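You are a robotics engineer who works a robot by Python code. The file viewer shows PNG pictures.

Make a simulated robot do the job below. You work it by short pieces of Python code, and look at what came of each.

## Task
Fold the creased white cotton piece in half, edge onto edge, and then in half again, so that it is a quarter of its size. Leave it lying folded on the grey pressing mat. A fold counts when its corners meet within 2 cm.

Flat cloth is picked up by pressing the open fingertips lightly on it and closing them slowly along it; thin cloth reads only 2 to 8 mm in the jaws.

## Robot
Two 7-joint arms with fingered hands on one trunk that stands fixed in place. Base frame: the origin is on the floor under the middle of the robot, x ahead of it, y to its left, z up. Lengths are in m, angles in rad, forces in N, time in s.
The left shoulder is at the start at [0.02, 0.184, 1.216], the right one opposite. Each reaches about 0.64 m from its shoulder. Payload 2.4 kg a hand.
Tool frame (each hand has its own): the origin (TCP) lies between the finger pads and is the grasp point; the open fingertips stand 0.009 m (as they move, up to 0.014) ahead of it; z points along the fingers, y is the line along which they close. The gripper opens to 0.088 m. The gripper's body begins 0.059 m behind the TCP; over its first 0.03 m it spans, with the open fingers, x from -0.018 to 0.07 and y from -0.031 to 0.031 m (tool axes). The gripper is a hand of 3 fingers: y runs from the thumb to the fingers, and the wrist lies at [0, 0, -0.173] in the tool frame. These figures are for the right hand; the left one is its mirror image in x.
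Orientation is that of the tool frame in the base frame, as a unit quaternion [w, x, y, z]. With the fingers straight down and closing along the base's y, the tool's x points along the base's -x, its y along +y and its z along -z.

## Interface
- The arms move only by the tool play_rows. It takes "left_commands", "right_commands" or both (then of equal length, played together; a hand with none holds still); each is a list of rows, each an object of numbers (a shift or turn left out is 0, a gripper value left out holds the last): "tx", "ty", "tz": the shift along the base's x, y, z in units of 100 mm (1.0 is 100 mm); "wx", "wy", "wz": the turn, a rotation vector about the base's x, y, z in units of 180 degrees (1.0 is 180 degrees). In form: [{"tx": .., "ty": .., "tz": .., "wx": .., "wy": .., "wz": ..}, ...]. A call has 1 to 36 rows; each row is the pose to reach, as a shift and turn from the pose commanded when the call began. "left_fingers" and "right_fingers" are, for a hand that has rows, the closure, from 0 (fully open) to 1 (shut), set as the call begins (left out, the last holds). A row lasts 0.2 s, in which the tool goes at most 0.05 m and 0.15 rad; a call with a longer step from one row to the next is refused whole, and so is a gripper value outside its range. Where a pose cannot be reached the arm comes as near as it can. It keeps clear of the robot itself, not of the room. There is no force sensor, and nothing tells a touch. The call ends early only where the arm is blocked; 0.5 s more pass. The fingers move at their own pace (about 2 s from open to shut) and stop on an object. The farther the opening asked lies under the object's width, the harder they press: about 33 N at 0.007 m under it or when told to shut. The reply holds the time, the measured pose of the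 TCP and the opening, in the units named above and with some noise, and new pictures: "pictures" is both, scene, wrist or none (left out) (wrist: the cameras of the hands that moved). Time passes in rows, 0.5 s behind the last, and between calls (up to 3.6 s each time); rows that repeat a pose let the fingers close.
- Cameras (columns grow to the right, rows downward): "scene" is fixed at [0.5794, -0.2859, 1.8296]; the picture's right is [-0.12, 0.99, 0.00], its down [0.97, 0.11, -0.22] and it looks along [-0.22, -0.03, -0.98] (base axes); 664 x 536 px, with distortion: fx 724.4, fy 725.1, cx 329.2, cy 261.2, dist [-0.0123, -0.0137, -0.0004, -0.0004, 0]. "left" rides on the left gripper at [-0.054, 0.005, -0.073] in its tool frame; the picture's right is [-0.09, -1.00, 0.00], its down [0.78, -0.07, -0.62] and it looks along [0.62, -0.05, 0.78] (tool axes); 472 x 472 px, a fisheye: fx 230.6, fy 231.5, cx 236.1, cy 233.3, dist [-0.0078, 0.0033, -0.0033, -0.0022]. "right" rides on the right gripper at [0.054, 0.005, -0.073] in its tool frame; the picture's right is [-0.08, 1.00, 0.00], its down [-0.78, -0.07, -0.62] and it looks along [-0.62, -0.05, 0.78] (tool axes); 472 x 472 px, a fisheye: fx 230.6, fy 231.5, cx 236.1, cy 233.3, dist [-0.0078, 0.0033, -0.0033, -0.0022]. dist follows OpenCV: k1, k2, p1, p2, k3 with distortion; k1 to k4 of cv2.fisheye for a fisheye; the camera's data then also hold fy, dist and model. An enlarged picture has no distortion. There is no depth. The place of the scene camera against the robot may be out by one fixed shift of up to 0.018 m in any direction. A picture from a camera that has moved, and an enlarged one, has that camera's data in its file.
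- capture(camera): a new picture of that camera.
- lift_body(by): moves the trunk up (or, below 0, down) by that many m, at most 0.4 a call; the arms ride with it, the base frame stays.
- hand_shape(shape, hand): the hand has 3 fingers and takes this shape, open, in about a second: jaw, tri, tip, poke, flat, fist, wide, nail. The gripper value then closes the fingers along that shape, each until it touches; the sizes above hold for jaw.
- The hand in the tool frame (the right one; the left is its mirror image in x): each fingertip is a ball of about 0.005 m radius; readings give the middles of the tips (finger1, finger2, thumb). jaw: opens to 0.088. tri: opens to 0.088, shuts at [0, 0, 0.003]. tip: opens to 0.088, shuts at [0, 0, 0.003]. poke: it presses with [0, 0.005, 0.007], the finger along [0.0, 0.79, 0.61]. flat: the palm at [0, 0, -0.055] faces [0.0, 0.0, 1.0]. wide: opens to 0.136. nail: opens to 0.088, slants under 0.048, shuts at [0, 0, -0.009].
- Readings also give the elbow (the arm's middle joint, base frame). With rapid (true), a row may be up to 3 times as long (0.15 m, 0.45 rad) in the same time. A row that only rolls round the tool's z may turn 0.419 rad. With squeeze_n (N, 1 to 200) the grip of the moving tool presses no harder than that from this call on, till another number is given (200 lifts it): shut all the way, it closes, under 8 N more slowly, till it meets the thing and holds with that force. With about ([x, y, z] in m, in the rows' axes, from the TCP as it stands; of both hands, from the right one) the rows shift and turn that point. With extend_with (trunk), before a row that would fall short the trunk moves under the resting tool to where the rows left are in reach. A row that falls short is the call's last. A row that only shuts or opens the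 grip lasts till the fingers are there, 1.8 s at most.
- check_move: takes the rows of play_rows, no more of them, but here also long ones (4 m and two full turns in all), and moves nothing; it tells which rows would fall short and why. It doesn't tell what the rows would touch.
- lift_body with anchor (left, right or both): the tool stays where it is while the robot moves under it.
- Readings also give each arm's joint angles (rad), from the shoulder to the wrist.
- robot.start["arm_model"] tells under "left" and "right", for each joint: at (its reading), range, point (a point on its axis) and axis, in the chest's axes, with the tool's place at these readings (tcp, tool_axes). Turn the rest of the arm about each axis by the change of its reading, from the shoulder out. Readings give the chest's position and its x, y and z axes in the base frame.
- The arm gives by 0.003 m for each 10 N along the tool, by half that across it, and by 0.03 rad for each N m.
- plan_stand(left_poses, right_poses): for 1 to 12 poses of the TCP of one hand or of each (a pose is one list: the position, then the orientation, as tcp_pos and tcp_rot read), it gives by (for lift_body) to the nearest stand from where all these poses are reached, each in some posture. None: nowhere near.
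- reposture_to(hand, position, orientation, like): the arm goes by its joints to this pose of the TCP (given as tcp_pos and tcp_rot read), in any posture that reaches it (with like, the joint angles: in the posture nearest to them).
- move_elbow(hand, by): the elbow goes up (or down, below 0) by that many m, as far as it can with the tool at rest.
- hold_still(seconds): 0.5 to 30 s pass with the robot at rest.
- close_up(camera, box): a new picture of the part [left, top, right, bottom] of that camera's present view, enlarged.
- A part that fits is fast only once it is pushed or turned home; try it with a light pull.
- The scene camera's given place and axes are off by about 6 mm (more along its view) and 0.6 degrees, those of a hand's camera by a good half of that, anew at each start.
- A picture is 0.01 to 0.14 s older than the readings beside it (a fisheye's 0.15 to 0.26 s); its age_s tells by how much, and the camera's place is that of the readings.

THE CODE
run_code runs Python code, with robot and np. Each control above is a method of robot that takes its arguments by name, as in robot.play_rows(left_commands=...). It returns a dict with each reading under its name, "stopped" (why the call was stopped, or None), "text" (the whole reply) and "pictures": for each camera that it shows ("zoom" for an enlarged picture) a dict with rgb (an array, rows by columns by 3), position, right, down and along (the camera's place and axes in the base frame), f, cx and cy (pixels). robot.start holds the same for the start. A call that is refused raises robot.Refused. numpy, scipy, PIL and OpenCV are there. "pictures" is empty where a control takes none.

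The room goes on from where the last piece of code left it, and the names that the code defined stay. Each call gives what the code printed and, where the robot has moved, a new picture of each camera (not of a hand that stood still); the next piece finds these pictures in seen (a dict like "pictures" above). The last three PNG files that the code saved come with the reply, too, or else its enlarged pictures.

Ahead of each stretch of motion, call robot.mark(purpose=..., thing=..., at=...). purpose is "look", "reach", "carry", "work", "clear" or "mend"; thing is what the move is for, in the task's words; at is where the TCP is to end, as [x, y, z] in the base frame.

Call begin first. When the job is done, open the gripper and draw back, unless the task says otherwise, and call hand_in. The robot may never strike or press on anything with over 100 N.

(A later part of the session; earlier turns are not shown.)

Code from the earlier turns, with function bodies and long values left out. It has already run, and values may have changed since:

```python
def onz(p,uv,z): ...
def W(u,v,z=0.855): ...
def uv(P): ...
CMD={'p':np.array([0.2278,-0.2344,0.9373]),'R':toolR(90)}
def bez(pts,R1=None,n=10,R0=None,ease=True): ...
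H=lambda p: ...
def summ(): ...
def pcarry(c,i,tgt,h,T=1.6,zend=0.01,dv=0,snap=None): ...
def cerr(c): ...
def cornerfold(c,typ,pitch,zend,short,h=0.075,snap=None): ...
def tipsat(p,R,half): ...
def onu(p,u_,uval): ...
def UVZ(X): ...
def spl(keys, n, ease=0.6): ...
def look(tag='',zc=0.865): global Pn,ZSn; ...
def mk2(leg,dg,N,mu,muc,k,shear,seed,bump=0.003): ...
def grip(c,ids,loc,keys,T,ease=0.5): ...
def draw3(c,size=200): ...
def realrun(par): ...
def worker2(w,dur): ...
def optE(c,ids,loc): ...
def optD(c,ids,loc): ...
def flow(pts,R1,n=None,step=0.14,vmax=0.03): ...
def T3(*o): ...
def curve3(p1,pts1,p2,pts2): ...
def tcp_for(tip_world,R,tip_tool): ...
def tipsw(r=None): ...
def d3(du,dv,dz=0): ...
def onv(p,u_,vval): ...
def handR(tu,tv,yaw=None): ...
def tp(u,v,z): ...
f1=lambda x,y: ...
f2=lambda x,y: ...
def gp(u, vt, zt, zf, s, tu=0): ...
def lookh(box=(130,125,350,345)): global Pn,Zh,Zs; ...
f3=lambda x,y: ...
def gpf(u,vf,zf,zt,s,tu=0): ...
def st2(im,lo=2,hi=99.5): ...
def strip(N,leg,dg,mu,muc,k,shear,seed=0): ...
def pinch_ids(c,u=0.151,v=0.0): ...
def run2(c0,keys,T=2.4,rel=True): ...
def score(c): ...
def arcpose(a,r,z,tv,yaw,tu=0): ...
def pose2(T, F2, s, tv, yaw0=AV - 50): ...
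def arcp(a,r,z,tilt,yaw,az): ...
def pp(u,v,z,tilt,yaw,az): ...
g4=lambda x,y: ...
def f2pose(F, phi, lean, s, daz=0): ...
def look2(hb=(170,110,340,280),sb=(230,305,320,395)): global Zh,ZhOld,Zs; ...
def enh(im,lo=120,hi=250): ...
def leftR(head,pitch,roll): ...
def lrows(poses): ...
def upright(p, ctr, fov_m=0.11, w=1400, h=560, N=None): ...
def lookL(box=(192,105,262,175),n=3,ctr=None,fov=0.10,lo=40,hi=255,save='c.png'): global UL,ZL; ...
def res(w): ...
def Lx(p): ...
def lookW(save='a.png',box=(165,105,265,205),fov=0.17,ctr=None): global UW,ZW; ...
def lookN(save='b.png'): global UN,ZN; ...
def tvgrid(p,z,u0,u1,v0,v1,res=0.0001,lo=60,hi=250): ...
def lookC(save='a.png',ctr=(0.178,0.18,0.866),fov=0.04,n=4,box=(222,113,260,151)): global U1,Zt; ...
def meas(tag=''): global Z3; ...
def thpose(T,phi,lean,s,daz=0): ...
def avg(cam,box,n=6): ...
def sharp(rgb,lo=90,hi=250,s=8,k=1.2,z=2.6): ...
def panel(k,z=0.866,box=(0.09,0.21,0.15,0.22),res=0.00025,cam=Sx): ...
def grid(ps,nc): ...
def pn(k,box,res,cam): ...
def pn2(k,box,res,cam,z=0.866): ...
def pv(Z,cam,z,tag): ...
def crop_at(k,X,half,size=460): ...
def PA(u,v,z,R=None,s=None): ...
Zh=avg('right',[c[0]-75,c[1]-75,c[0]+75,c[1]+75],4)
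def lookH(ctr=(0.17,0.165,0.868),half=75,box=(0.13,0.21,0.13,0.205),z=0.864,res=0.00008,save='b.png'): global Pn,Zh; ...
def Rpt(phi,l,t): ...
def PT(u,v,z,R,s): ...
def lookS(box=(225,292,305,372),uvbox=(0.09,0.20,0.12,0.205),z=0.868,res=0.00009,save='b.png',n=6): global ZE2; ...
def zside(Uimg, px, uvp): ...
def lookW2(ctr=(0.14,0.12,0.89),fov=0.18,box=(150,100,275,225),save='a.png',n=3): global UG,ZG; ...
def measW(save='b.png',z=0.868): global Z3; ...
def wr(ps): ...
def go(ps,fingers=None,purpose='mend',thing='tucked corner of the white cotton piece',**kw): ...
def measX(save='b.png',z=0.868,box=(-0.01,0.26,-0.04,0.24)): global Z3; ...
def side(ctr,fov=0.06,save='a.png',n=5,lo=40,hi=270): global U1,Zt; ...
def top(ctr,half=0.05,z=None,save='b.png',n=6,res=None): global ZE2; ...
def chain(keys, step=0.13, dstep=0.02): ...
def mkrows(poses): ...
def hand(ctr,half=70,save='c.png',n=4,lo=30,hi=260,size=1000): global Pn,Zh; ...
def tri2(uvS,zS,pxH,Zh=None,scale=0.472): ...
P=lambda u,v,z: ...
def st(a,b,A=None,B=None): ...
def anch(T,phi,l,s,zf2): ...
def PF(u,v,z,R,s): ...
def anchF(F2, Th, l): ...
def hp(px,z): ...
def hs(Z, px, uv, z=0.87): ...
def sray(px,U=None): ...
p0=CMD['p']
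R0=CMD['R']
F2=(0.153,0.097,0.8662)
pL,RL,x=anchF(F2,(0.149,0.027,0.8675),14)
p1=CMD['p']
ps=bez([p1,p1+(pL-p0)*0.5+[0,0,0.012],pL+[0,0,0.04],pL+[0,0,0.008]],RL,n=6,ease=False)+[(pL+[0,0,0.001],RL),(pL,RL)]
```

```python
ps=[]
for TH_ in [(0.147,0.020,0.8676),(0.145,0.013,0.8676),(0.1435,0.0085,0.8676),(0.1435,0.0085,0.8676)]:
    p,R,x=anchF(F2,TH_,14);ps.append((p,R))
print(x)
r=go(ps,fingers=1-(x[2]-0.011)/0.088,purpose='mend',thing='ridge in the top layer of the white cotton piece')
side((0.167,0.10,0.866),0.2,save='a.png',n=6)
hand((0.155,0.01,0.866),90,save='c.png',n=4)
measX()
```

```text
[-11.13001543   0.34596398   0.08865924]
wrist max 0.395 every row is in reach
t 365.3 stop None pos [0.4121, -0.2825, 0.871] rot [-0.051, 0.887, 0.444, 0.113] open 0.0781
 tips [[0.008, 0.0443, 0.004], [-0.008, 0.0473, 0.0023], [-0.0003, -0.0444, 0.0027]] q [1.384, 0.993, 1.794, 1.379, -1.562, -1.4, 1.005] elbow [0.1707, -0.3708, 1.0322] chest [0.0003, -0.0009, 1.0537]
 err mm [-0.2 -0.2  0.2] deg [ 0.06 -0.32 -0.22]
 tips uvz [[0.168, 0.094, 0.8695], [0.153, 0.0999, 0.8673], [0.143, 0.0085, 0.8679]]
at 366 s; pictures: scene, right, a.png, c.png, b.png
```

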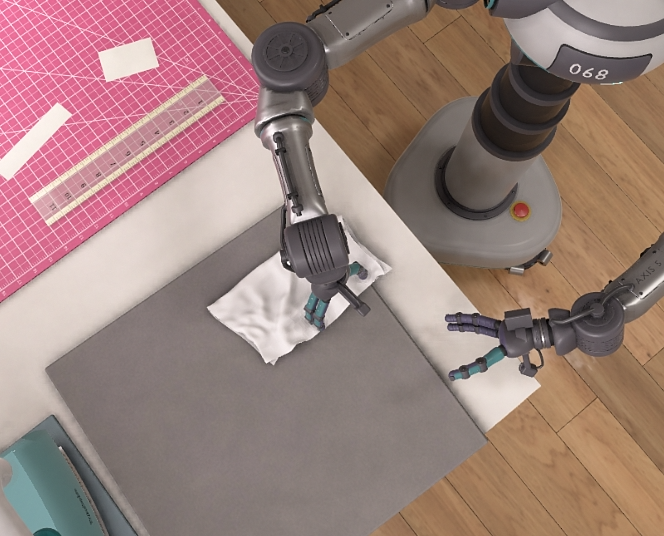

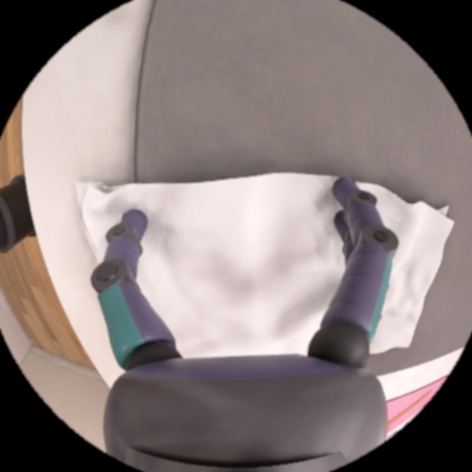

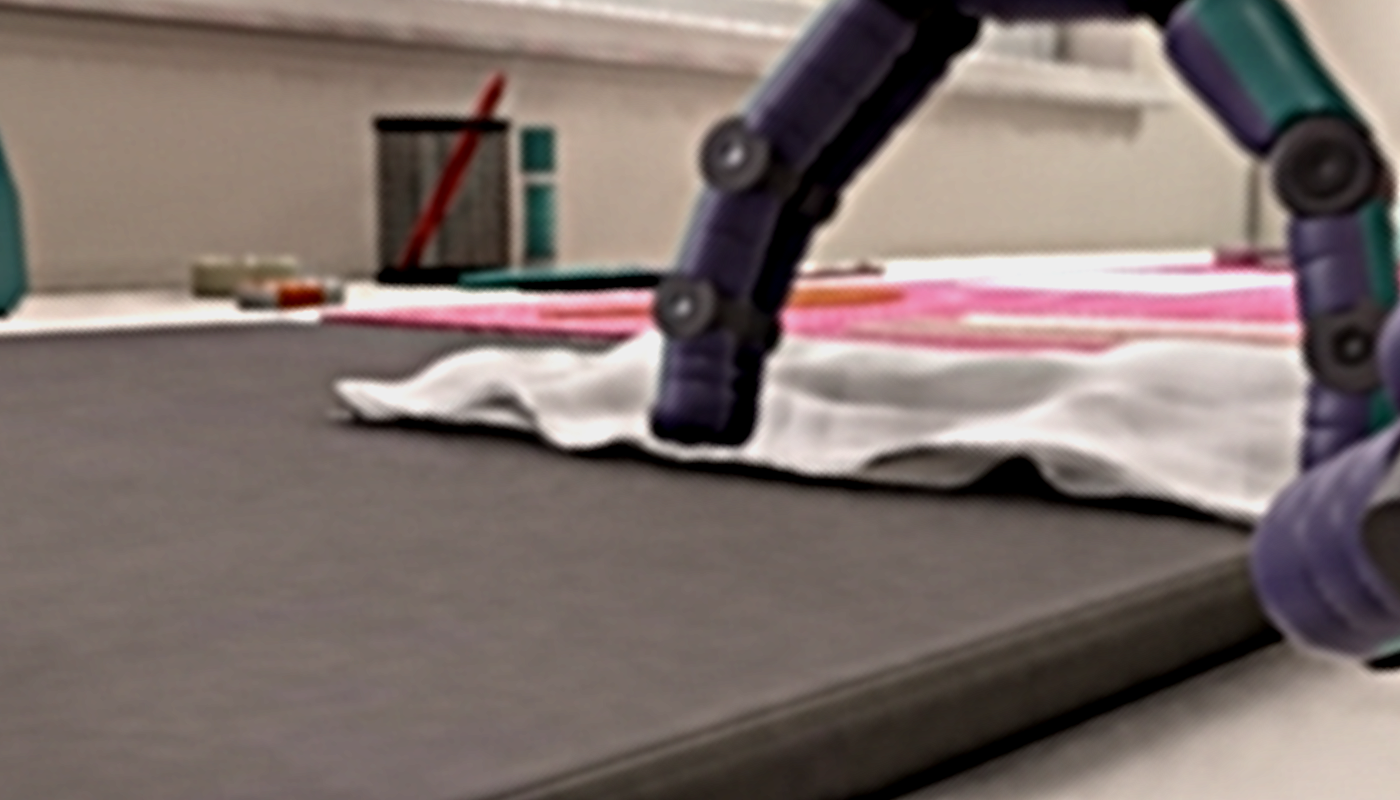

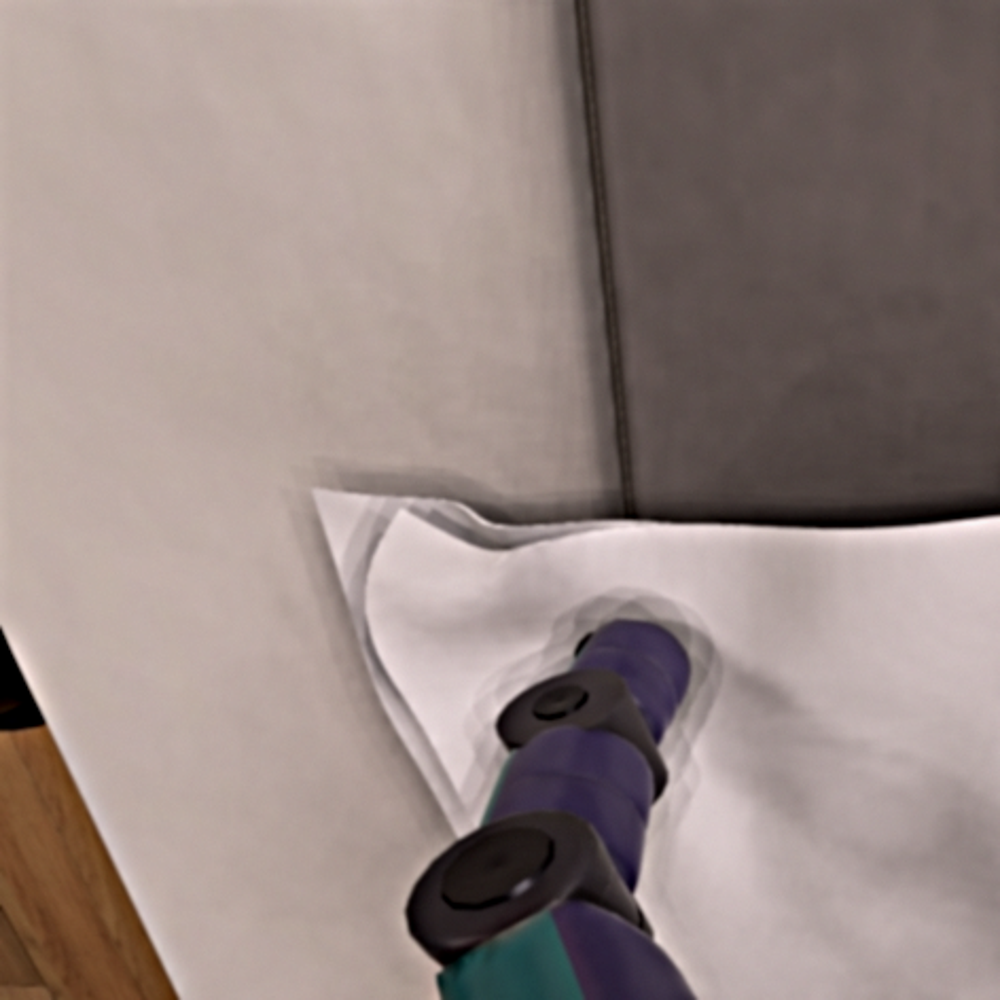

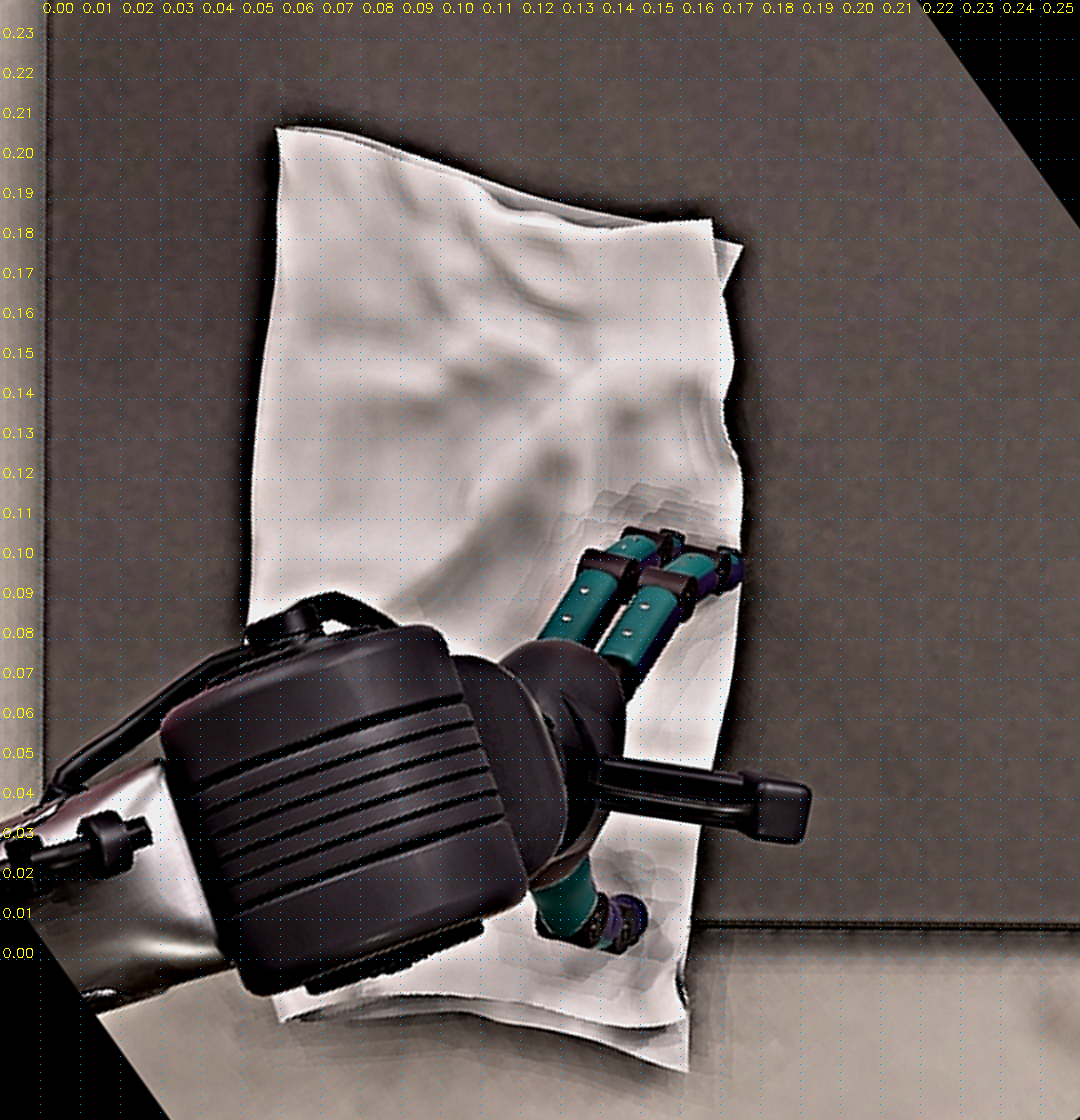

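```python
hand((0.155,-0.012,0.866),50,save='c.png',n=6);ZhA=Zh
top((0.145,-0.005,0.865),0.03,save='b.png')
side((0.15,-0.01,0.862),0.08,save='a.png',n=4)
```

```text
at 366 s; pictures: c.png, b.png, a.png
```

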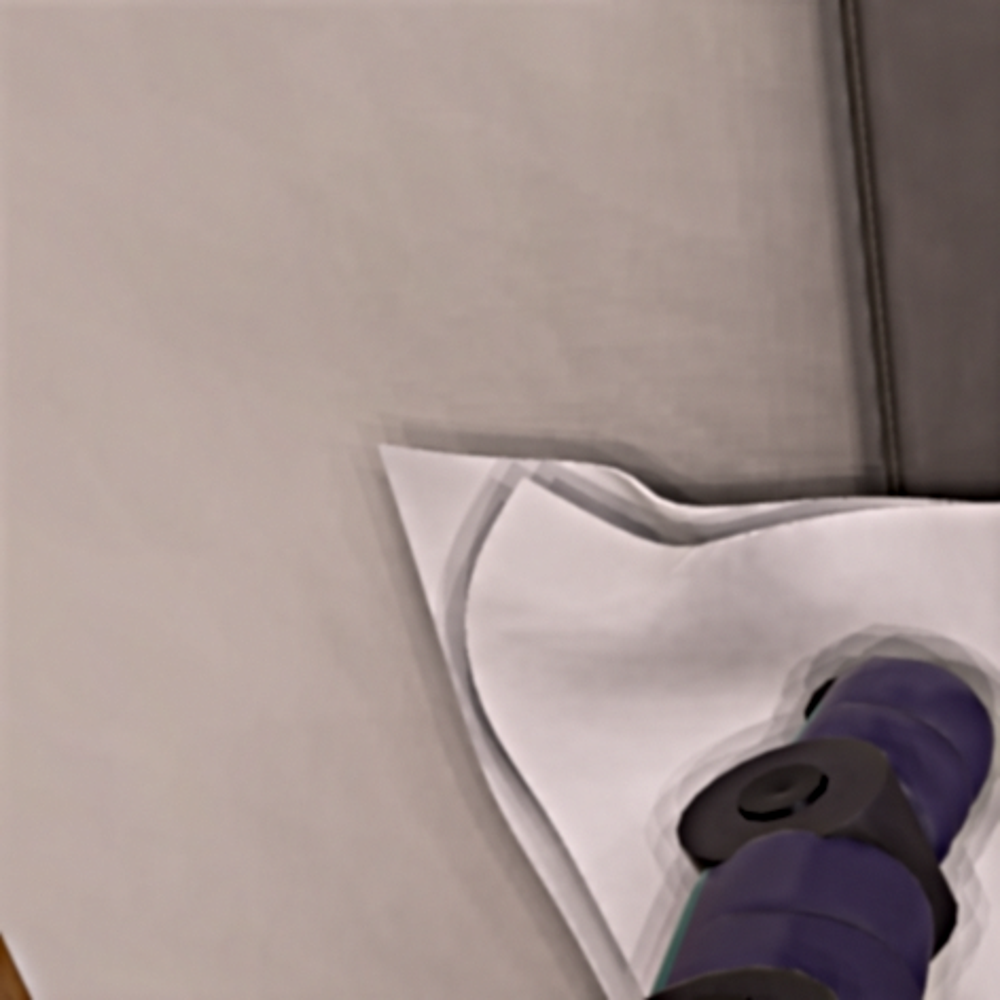

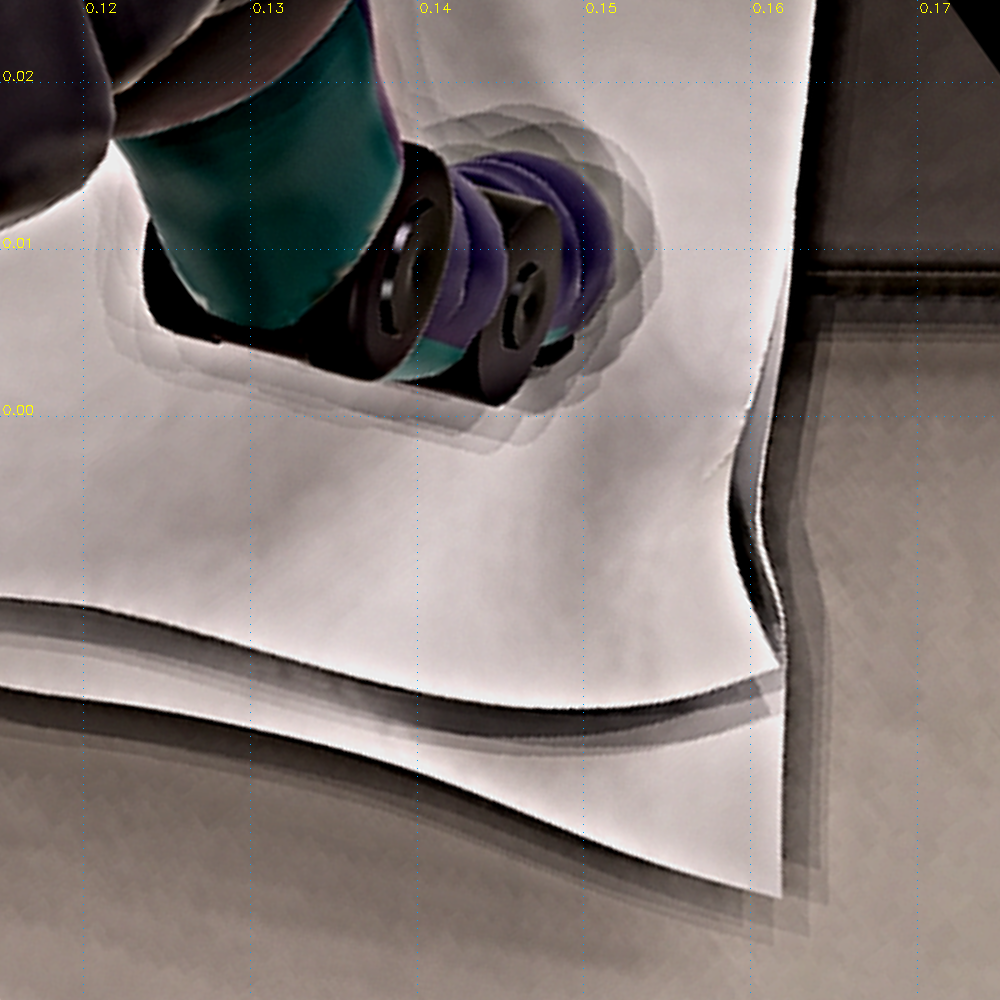

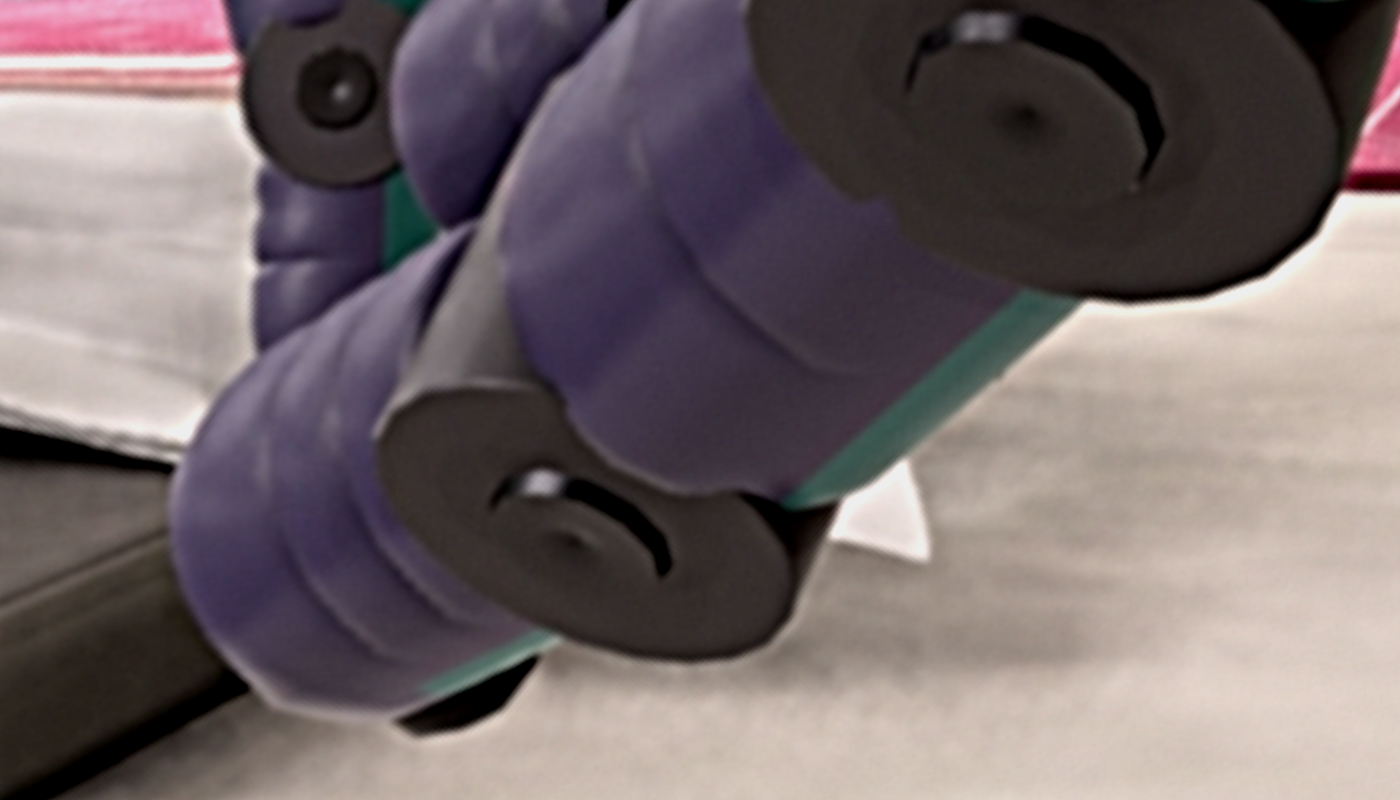

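```python
print('A',hs(ZhA,(525,475),(0.1618,-0.015),0.865))
print('B',hs(ZhA,(380,444),(0.1619,-0.0288),0.865))
print('dip',hs(ZhA,(680,505),(0.1605,-0.005),0.865))
o,d=sray((928,560));print('B side',(o+d*(0.160-o[0])/d[0]).round(4))
o,d=sray((170,463));print('mat edge side',(o+d*(0.161-o[0])/d[0]).round(4))
print(UVZ(tipsw()).round(4), UVZ(CMD['p']))
for phi,l,t in [(0,0,40),(10,0,40),(20,0,40),(0,0,50),(0,10,40)]:
    R=Rpt(phi,l,t);p=PT(0.148,-0.04,0.859,R,0.04)
    c=robot.check_move(right_commands=mkrows([(p,R)]))
    print(phi,l,t,round(wr([(p,R)]),3),c['text'].split('\n')[0][:150])
```

```text
A (array([[ 0.1614, -0.0138,  0.8704]]), array([[ 0.1624, -0.014 ,  0.8703]]))
B (array([[ 0.1605, -0.0291,  0.8624]]), array([[ 0.1616, -0.0293,  0.8623]]))
dip (array([[ 0.1607, -0.0038,  0.8712]]), array([[ 0.1612, -0.0039,  0.8711]]))
B side [ 0.16   -0.0262  0.8559]
mat edge side [0.161  0.0181 0.8587]
[[0.168  0.094  0.8695]
 [0.153  0.0999 0.8673]
 [0.143  0.0085 0.8679]] [[0.15134155 0.05211791 0.8707785 ]]
0 0 40 0.27 every row is in reach
10 0 40 0.285 every row is in reach
20 0 40 0.301 every row is in reach
0 0 50 0.262 every row is in reach
0 10 40 0.247 every row is in reach
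at 366 s; pictures: scene
```

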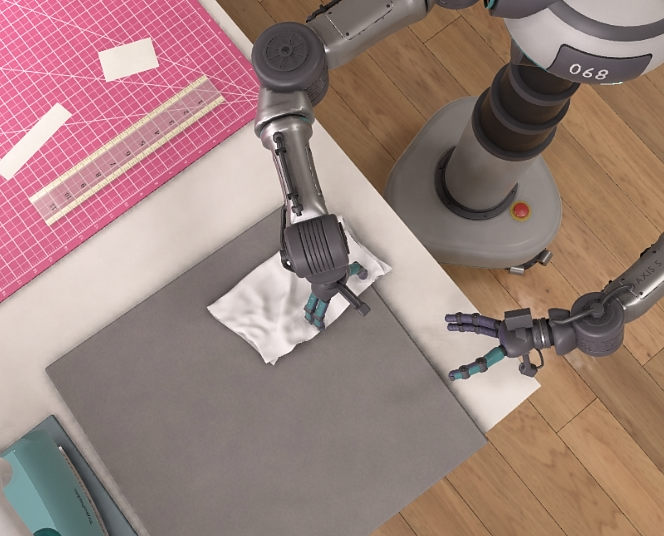

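```python
p0=CMD['p'];R0=CMD['R']
s=0.044;RG=Rpt(8,0,42)
r=go([(p0+[0,0,0.008],R0),(p0+[0,0,0.018]+W(0,-0.003,0)-W(0,0,0),R0)],purpose='reach',thing='near corners of the white cotton piece, second fold')
p1=CMD['p'];pH=PT(0.149,-0.040,0.864,RG,s)
ps=bez([p1,p1+W(0,-0.035,0.012)-W(0,0,0),pH+[0,0,0.035],pH],RG,n=9)+[(pH,RG)]
# thumb path with the closing hand
for i,(p,R) in enumerate(ps):
    ss=max(s,0.089-0.044*0.2*(i+1));print(UVZ(tipsat(p,R,ss/2)[2]).round(3),end=' ')
r=go(ps,fingers=1-(s-0.011)/0.088,purpose='reach',thing='near corners of the white cotton piece, second fold',squeeze_n=20)
hand((0.152,-0.02,0.864),70,save='c.png',n=6);ZhB=Zh
side((0.15,-0.025,0.862),0.08,save='a.png',n=4)
measX()
```

```text
wrist max 0.389 every row is in reach
t 366.8 stop None pos [0.4115, -0.2799, 0.8891] rot [-0.05, 0.887, 0.444, 0.112] open 0.0766
 tips [[0.008, 0.0443, 0.004], [-0.0088, 0.0428, 0.0033], [-0.0004, -0.0447, 0.0025]] q [1.431, 0.998, 1.796, 1.396, -1.546, -1.445, 1.025] elbow [0.1703, -0.3719, 1.0414] chest [0.0004, -0.0009, 1.0536]
 err mm [1.2 0.2 0.3] deg [-0.09 -0.27 -0.23]
 tips uvz [[0.1693, 0.0916, 0.8876], [0.1529, 0.0933, 0.8842], [0.1441, 0.0059, 0.8861]]
[[0.145 0.002 0.886]] [[ 0.147 -0.004  0.888]] [[ 0.148 -0.012  0.889]] [[ 0.149 -0.02   0.891]] [[ 0.149 -0.027  0.891]] [[ 0.149 -0.034  0.887]] [[ 0.149 -0.039  0.88 ]] [[ 0.149 -0.04   0.872]] [[ 0.149 -0.04   0.864]] [[ 0.149 -0.04   0.864]] wrist max 0.372 every row is in reach
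t 369.0 stop None pos [0.3577, -0.2274, 0.8816] rot [0.345, 0.891, 0.274, 0.108] open 0.0331
 tips [[0.0081, 0.0225, 0.003], [-0.008, 0.0213, 0.0028], [0.0003, -0.022, 0.0027]] q [1.578, 0.775, 1.374, 2.073, -2.229, -1.88, 2.238] elbow [0.2077, -0.3327, 1.0494] chest [0.0004, 0.0006, 1.0527]
 err mm [0.9 0.1 0.6] deg [-0.22 -0.38  0.06]
 tips uvz [[0.1532, -0.0057, 0.8946], [0.1374, -0.0089, 0.8939], [0.1501, -0.0395, 0.8648]]
at 369 s; pictures: scene, right, c.png, a.png, b.png
```

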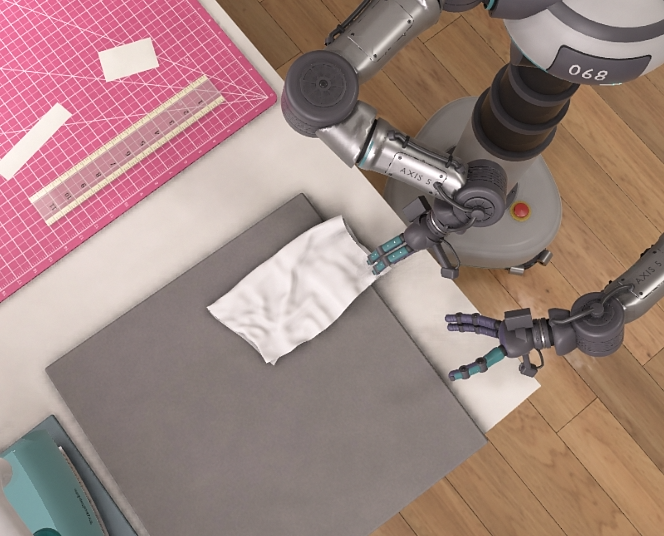

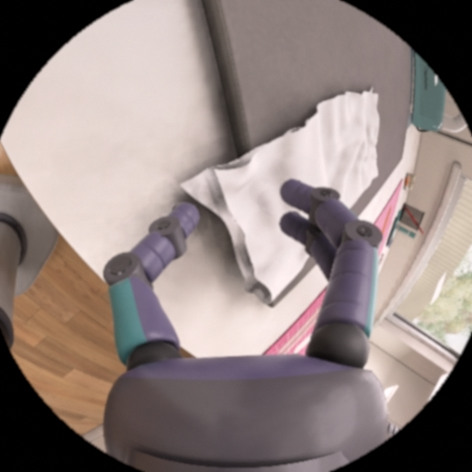

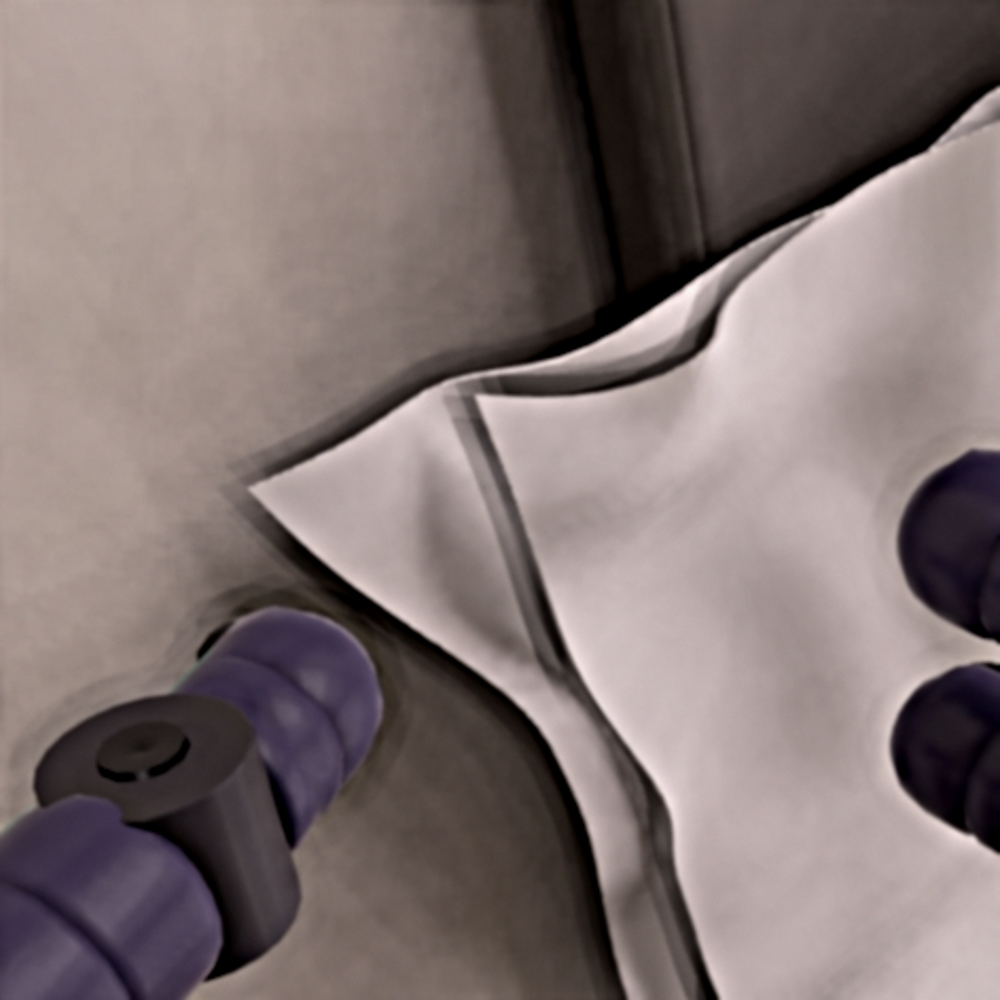

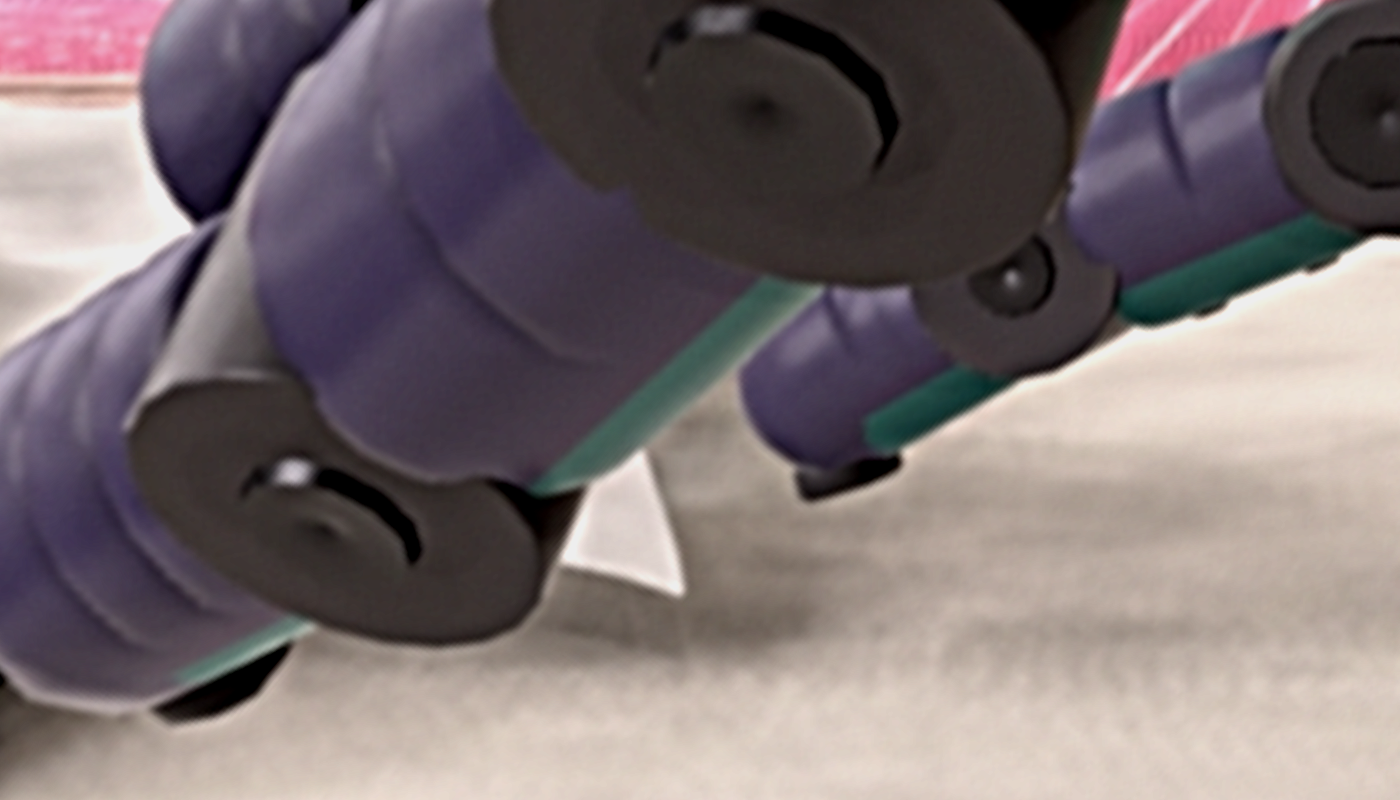

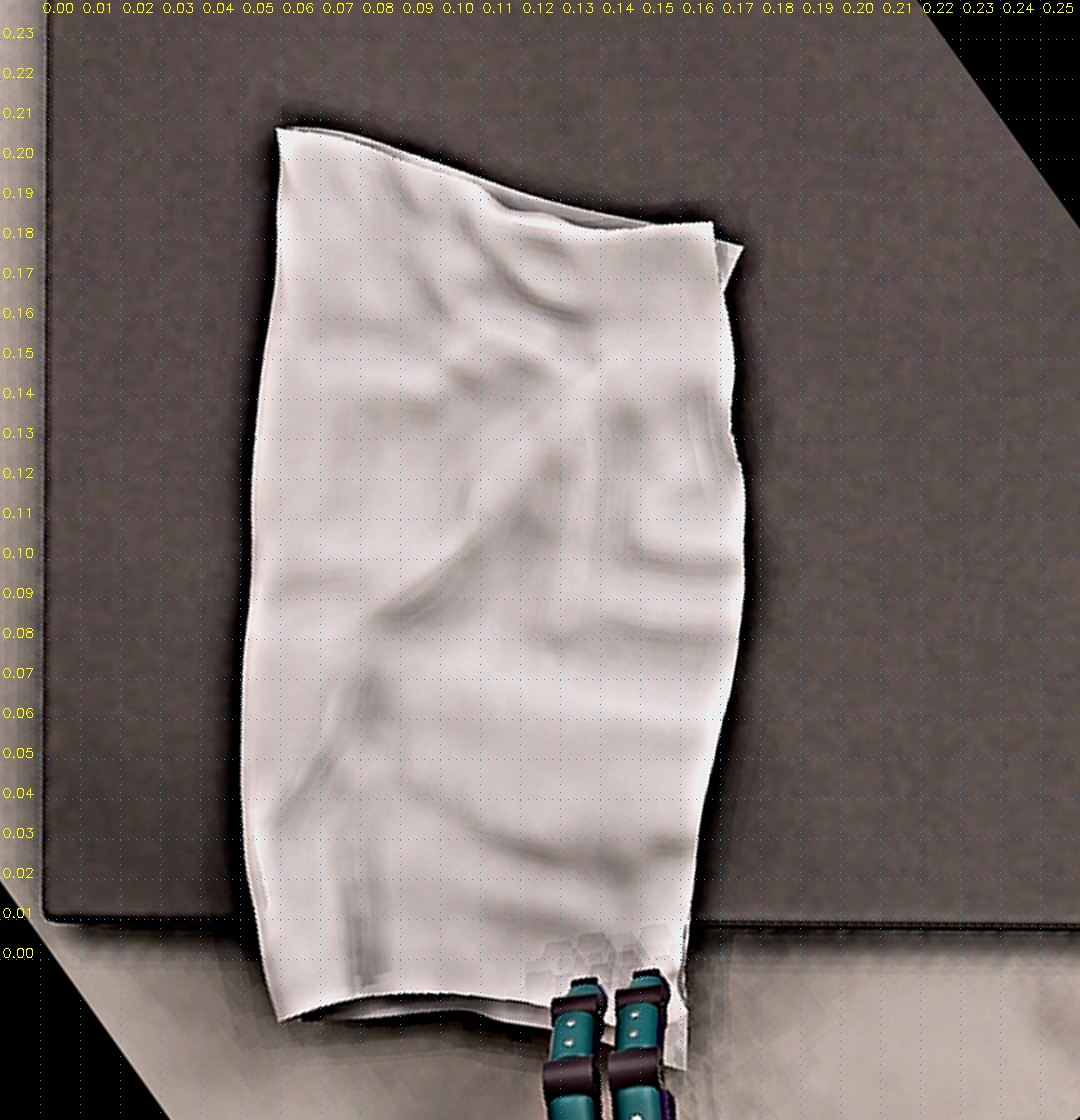

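```python
top((0.135,-0.01,0.865),0.035,save='b.png')
k=ZhB['rgb'].shape[1]/1000
ecur=np.array([(0.107,-0.013),(0.12,-0.016),(0.13,-0.018),(0.14,-0.0207),(0.15,-0.024),(0.161,-0.0275)])
def edgez(px,cur,off=(-0.0012,-0.0005)):
    zs=np.arange(0.845,0.885,0.0002);P=np.array([UVZ(onz(H(ZhB),[px[0]*k,px[1]*k],z))[0] for z in zs])
    e=P[:,1]-(np.interp(P[:,0]-off[0],cur[:,0],cur[:,1])+off[1]);i=np.argmin(abs(e));return P[i].round(4)
for px in [(250,487),(330,565),(420,630),(500,690),(550,745),(590,830),(615,960)]:
    print(px,edgez(px,ecur))
print('B',hs(ZhB,(250,487),(0.161,-0.0275),0.868))
for z in (0.864,0.868,0.872):print('A',UVZ(onz(H(ZhB),[478*k,394*k],z)).round(4))
print('mat top edge',UVZ(onz(H(ZhB),[690*k,150*k],0.860)).round(4),'bottom',UVZ(onz(H(ZhB),[600*k,200*k],0.850)).round(4))
print(UVZ(H(ZhB)['position']))
```

```text
(250, 487) [ 0.1557 -0.0292  0.845 ]
(330, 565) [ 0.1465 -0.0256  0.845 ]
(420, 630) [ 0.1372 -0.0208  0.8462]
(500, 690) [ 0.1342 -0.02    0.8548]
(550, 745) [ 0.1281 -0.0184  0.8572]
(590, 830) [ 0.1136 -0.0153  0.8544]
(615, 960) [ 0.0886 -0.0135  0.8488]
B (array([[ 0.1585, -0.0312,  0.8502]]), array([[ 0.1589, -0.031 ,  0.8501]]))
A [[ 0.1635 -0.0199  0.864 ]]
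A [[ 0.1658 -0.0223  0.868 ]]
A [[ 0.1681 -0.0248  0.872 ]]
mat top edge [[0.1686 0.0048 0.86  ]] bottom [[0.1639 0.0039 0.85  ]]
[[ 0.20664395 -0.06527499  0.93804367]]
at 369 s; pictures: b.png
```

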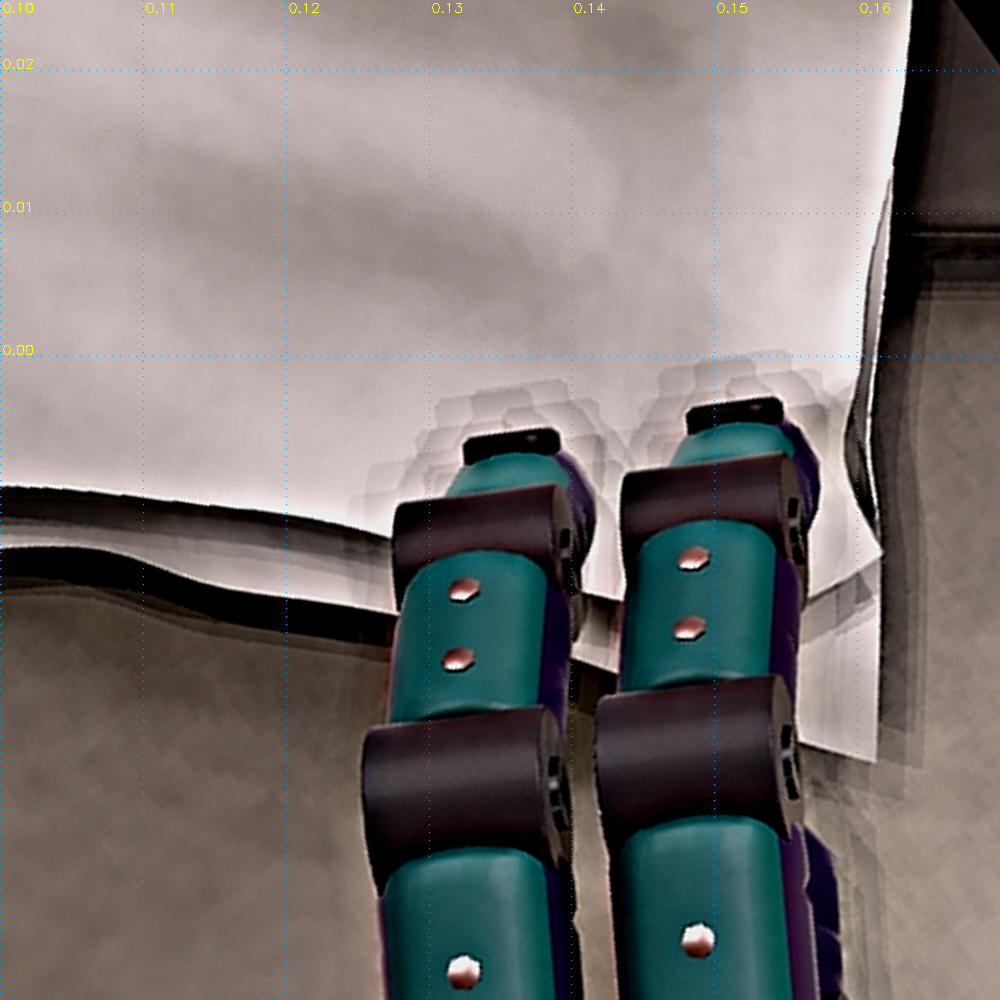

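```python
ecur=np.array([(0.09,-0.0138),(0.10,-0.0137),(0.107,-0.0137),(0.115,-0.0165),(0.127,-0.018),(0.142,-0.0215),(0.156,-0.027),(0.1612,-0.0283)])
def edgez(px,cur,off=(-0.001,-0.0027),z0=0.865):
    zs=np.arange(0.845,0.885,0.0002);P=np.array([UVZ(onz(H(ZhB),[px[0]*k,px[1]*k],z))[0] for z in zs])
    us=P[:,0]-off[0]-0.117*(zs-z0);vs=P[:,1]-off[1]-0.195*(zs-z0)
    e=vs-np.interp(us,cur[:,0],cur[:,1]);i=np.argmin(abs(e));return P[i].round(4)
for px in [(250,487),(330,565),(420,630),(500,690),(550,745),(590,830),(615,960)]:
    print(px,edgez(px,ecur))
tcur=np.array([(0.09,-0.009),(0.10,-0.009),(0.12,-0.011),(0.127,-0.0127),(0.142,-0.017),(0.156,-0.0168),(0.1617,-0.014)])
for px in [(478,394),(520,510),(570,665),(660,790),(690,920)]:
    print('top',px,edgez(px,tcur))
hand((0.12,-0.015,0.860),100,save='c.png',n=6)
```

```text
(250, 487) [ 0.161  -0.033   0.8548]
(330, 565) [ 0.155  -0.0313  0.8582]
(420, 630) [ 0.1487 -0.0281  0.8614]
(500, 690) [ 0.142  -0.0249  0.8638]
(550, 745) [ 0.1359 -0.023   0.8652]
(590, 830) [ 0.1236 -0.0207  0.8634]
(615, 960) [ 0.0989 -0.0181  0.8566]
top (478, 394) [ 0.1614 -0.0177  0.8604]
top (520, 510) [ 0.1547 -0.0196  0.8646]
top (570, 665) [ 0.1416 -0.0196  0.8656]
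top (660, 790) [ 0.1254 -0.015   0.8664]
top (690, 920) [ 0.1045 -0.0127  0.863 ]
at 369 s; pictures: c.png
```

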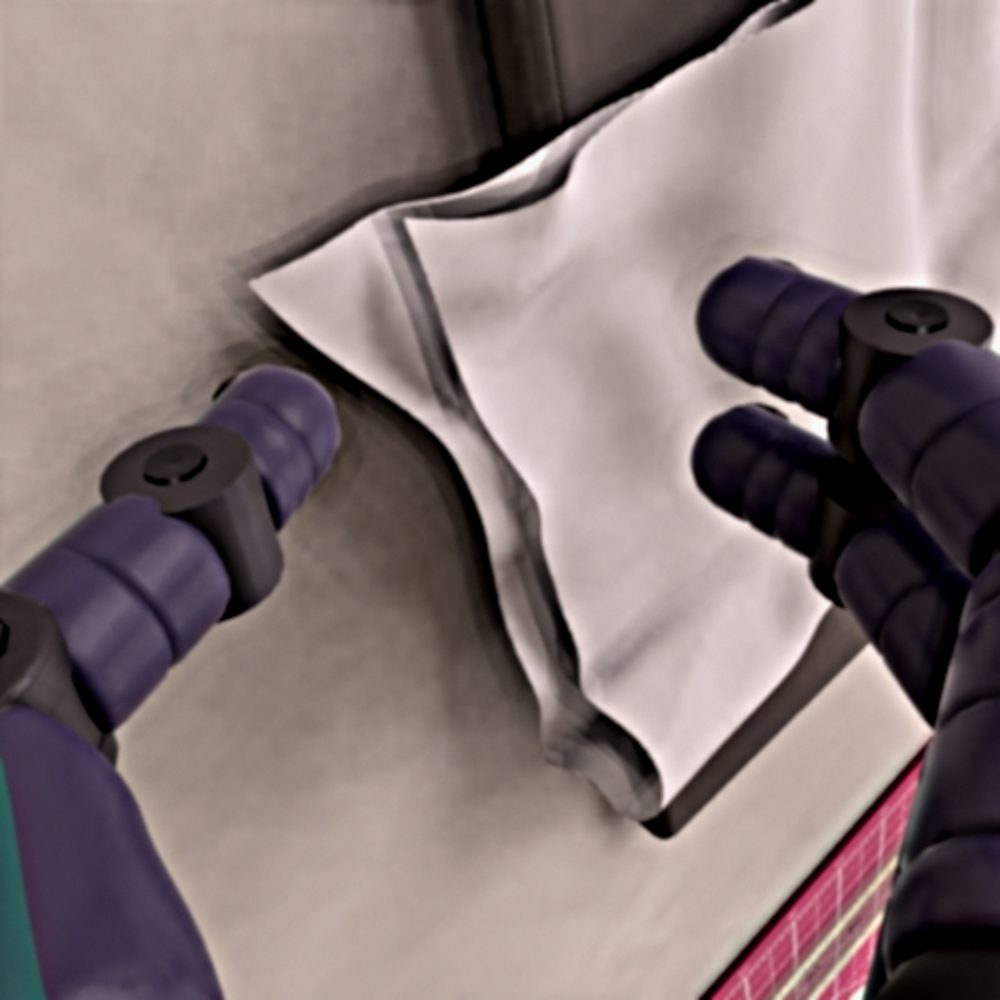

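```python
s=0.044
ps=[(PT(*T,RG,s),RG) for T in [(0.142,-0.039,0.8605),(0.137,-0.034,0.8576),(0.136,-0.026,0.8573),(0.138,-0.018,0.8573),(0.143,-0.0125,0.8574),(0.146,-0.0105,0.858),(0.146,-0.0105,0.858)]]
r=go(ps,purpose='reach',thing='near corners of the white cotton piece, second fold')
hand((0.15,-0.01,0.864),80,save='c.png',n=6)
side((0.15,-0.025,0.862),0.08,save='a.png',n=4)
measX()
```

```text
wrist max 0.295 every row is in reach
t 370.7 stop None pos [0.3756, -0.2517, 0.8758] rot [0.344, 0.891, 0.275, 0.107] open 0.0331
 tips [[0.0081, 0.0225, 0.003], [-0.008, 0.0213, 0.0028], [0.0003, -0.022, 0.0027]] q [1.682, 0.81, 1.223, 1.991, -2.218, -1.721, 2.187] elbow [0.2017, -0.339, 1.0631] chest [0.0004, 0.0006, 1.053]
 err mm [ 1.2 -0.3  0.8] deg [-0.16 -0.21  0.13]
 tips uvz [[0.1502, 0.0244, 0.8887], [0.1344, 0.0211, 0.888], [0.147, -0.0095, 0.859]]
at 371 s; pictures: scene, right, c.png, a.png, b.png
```

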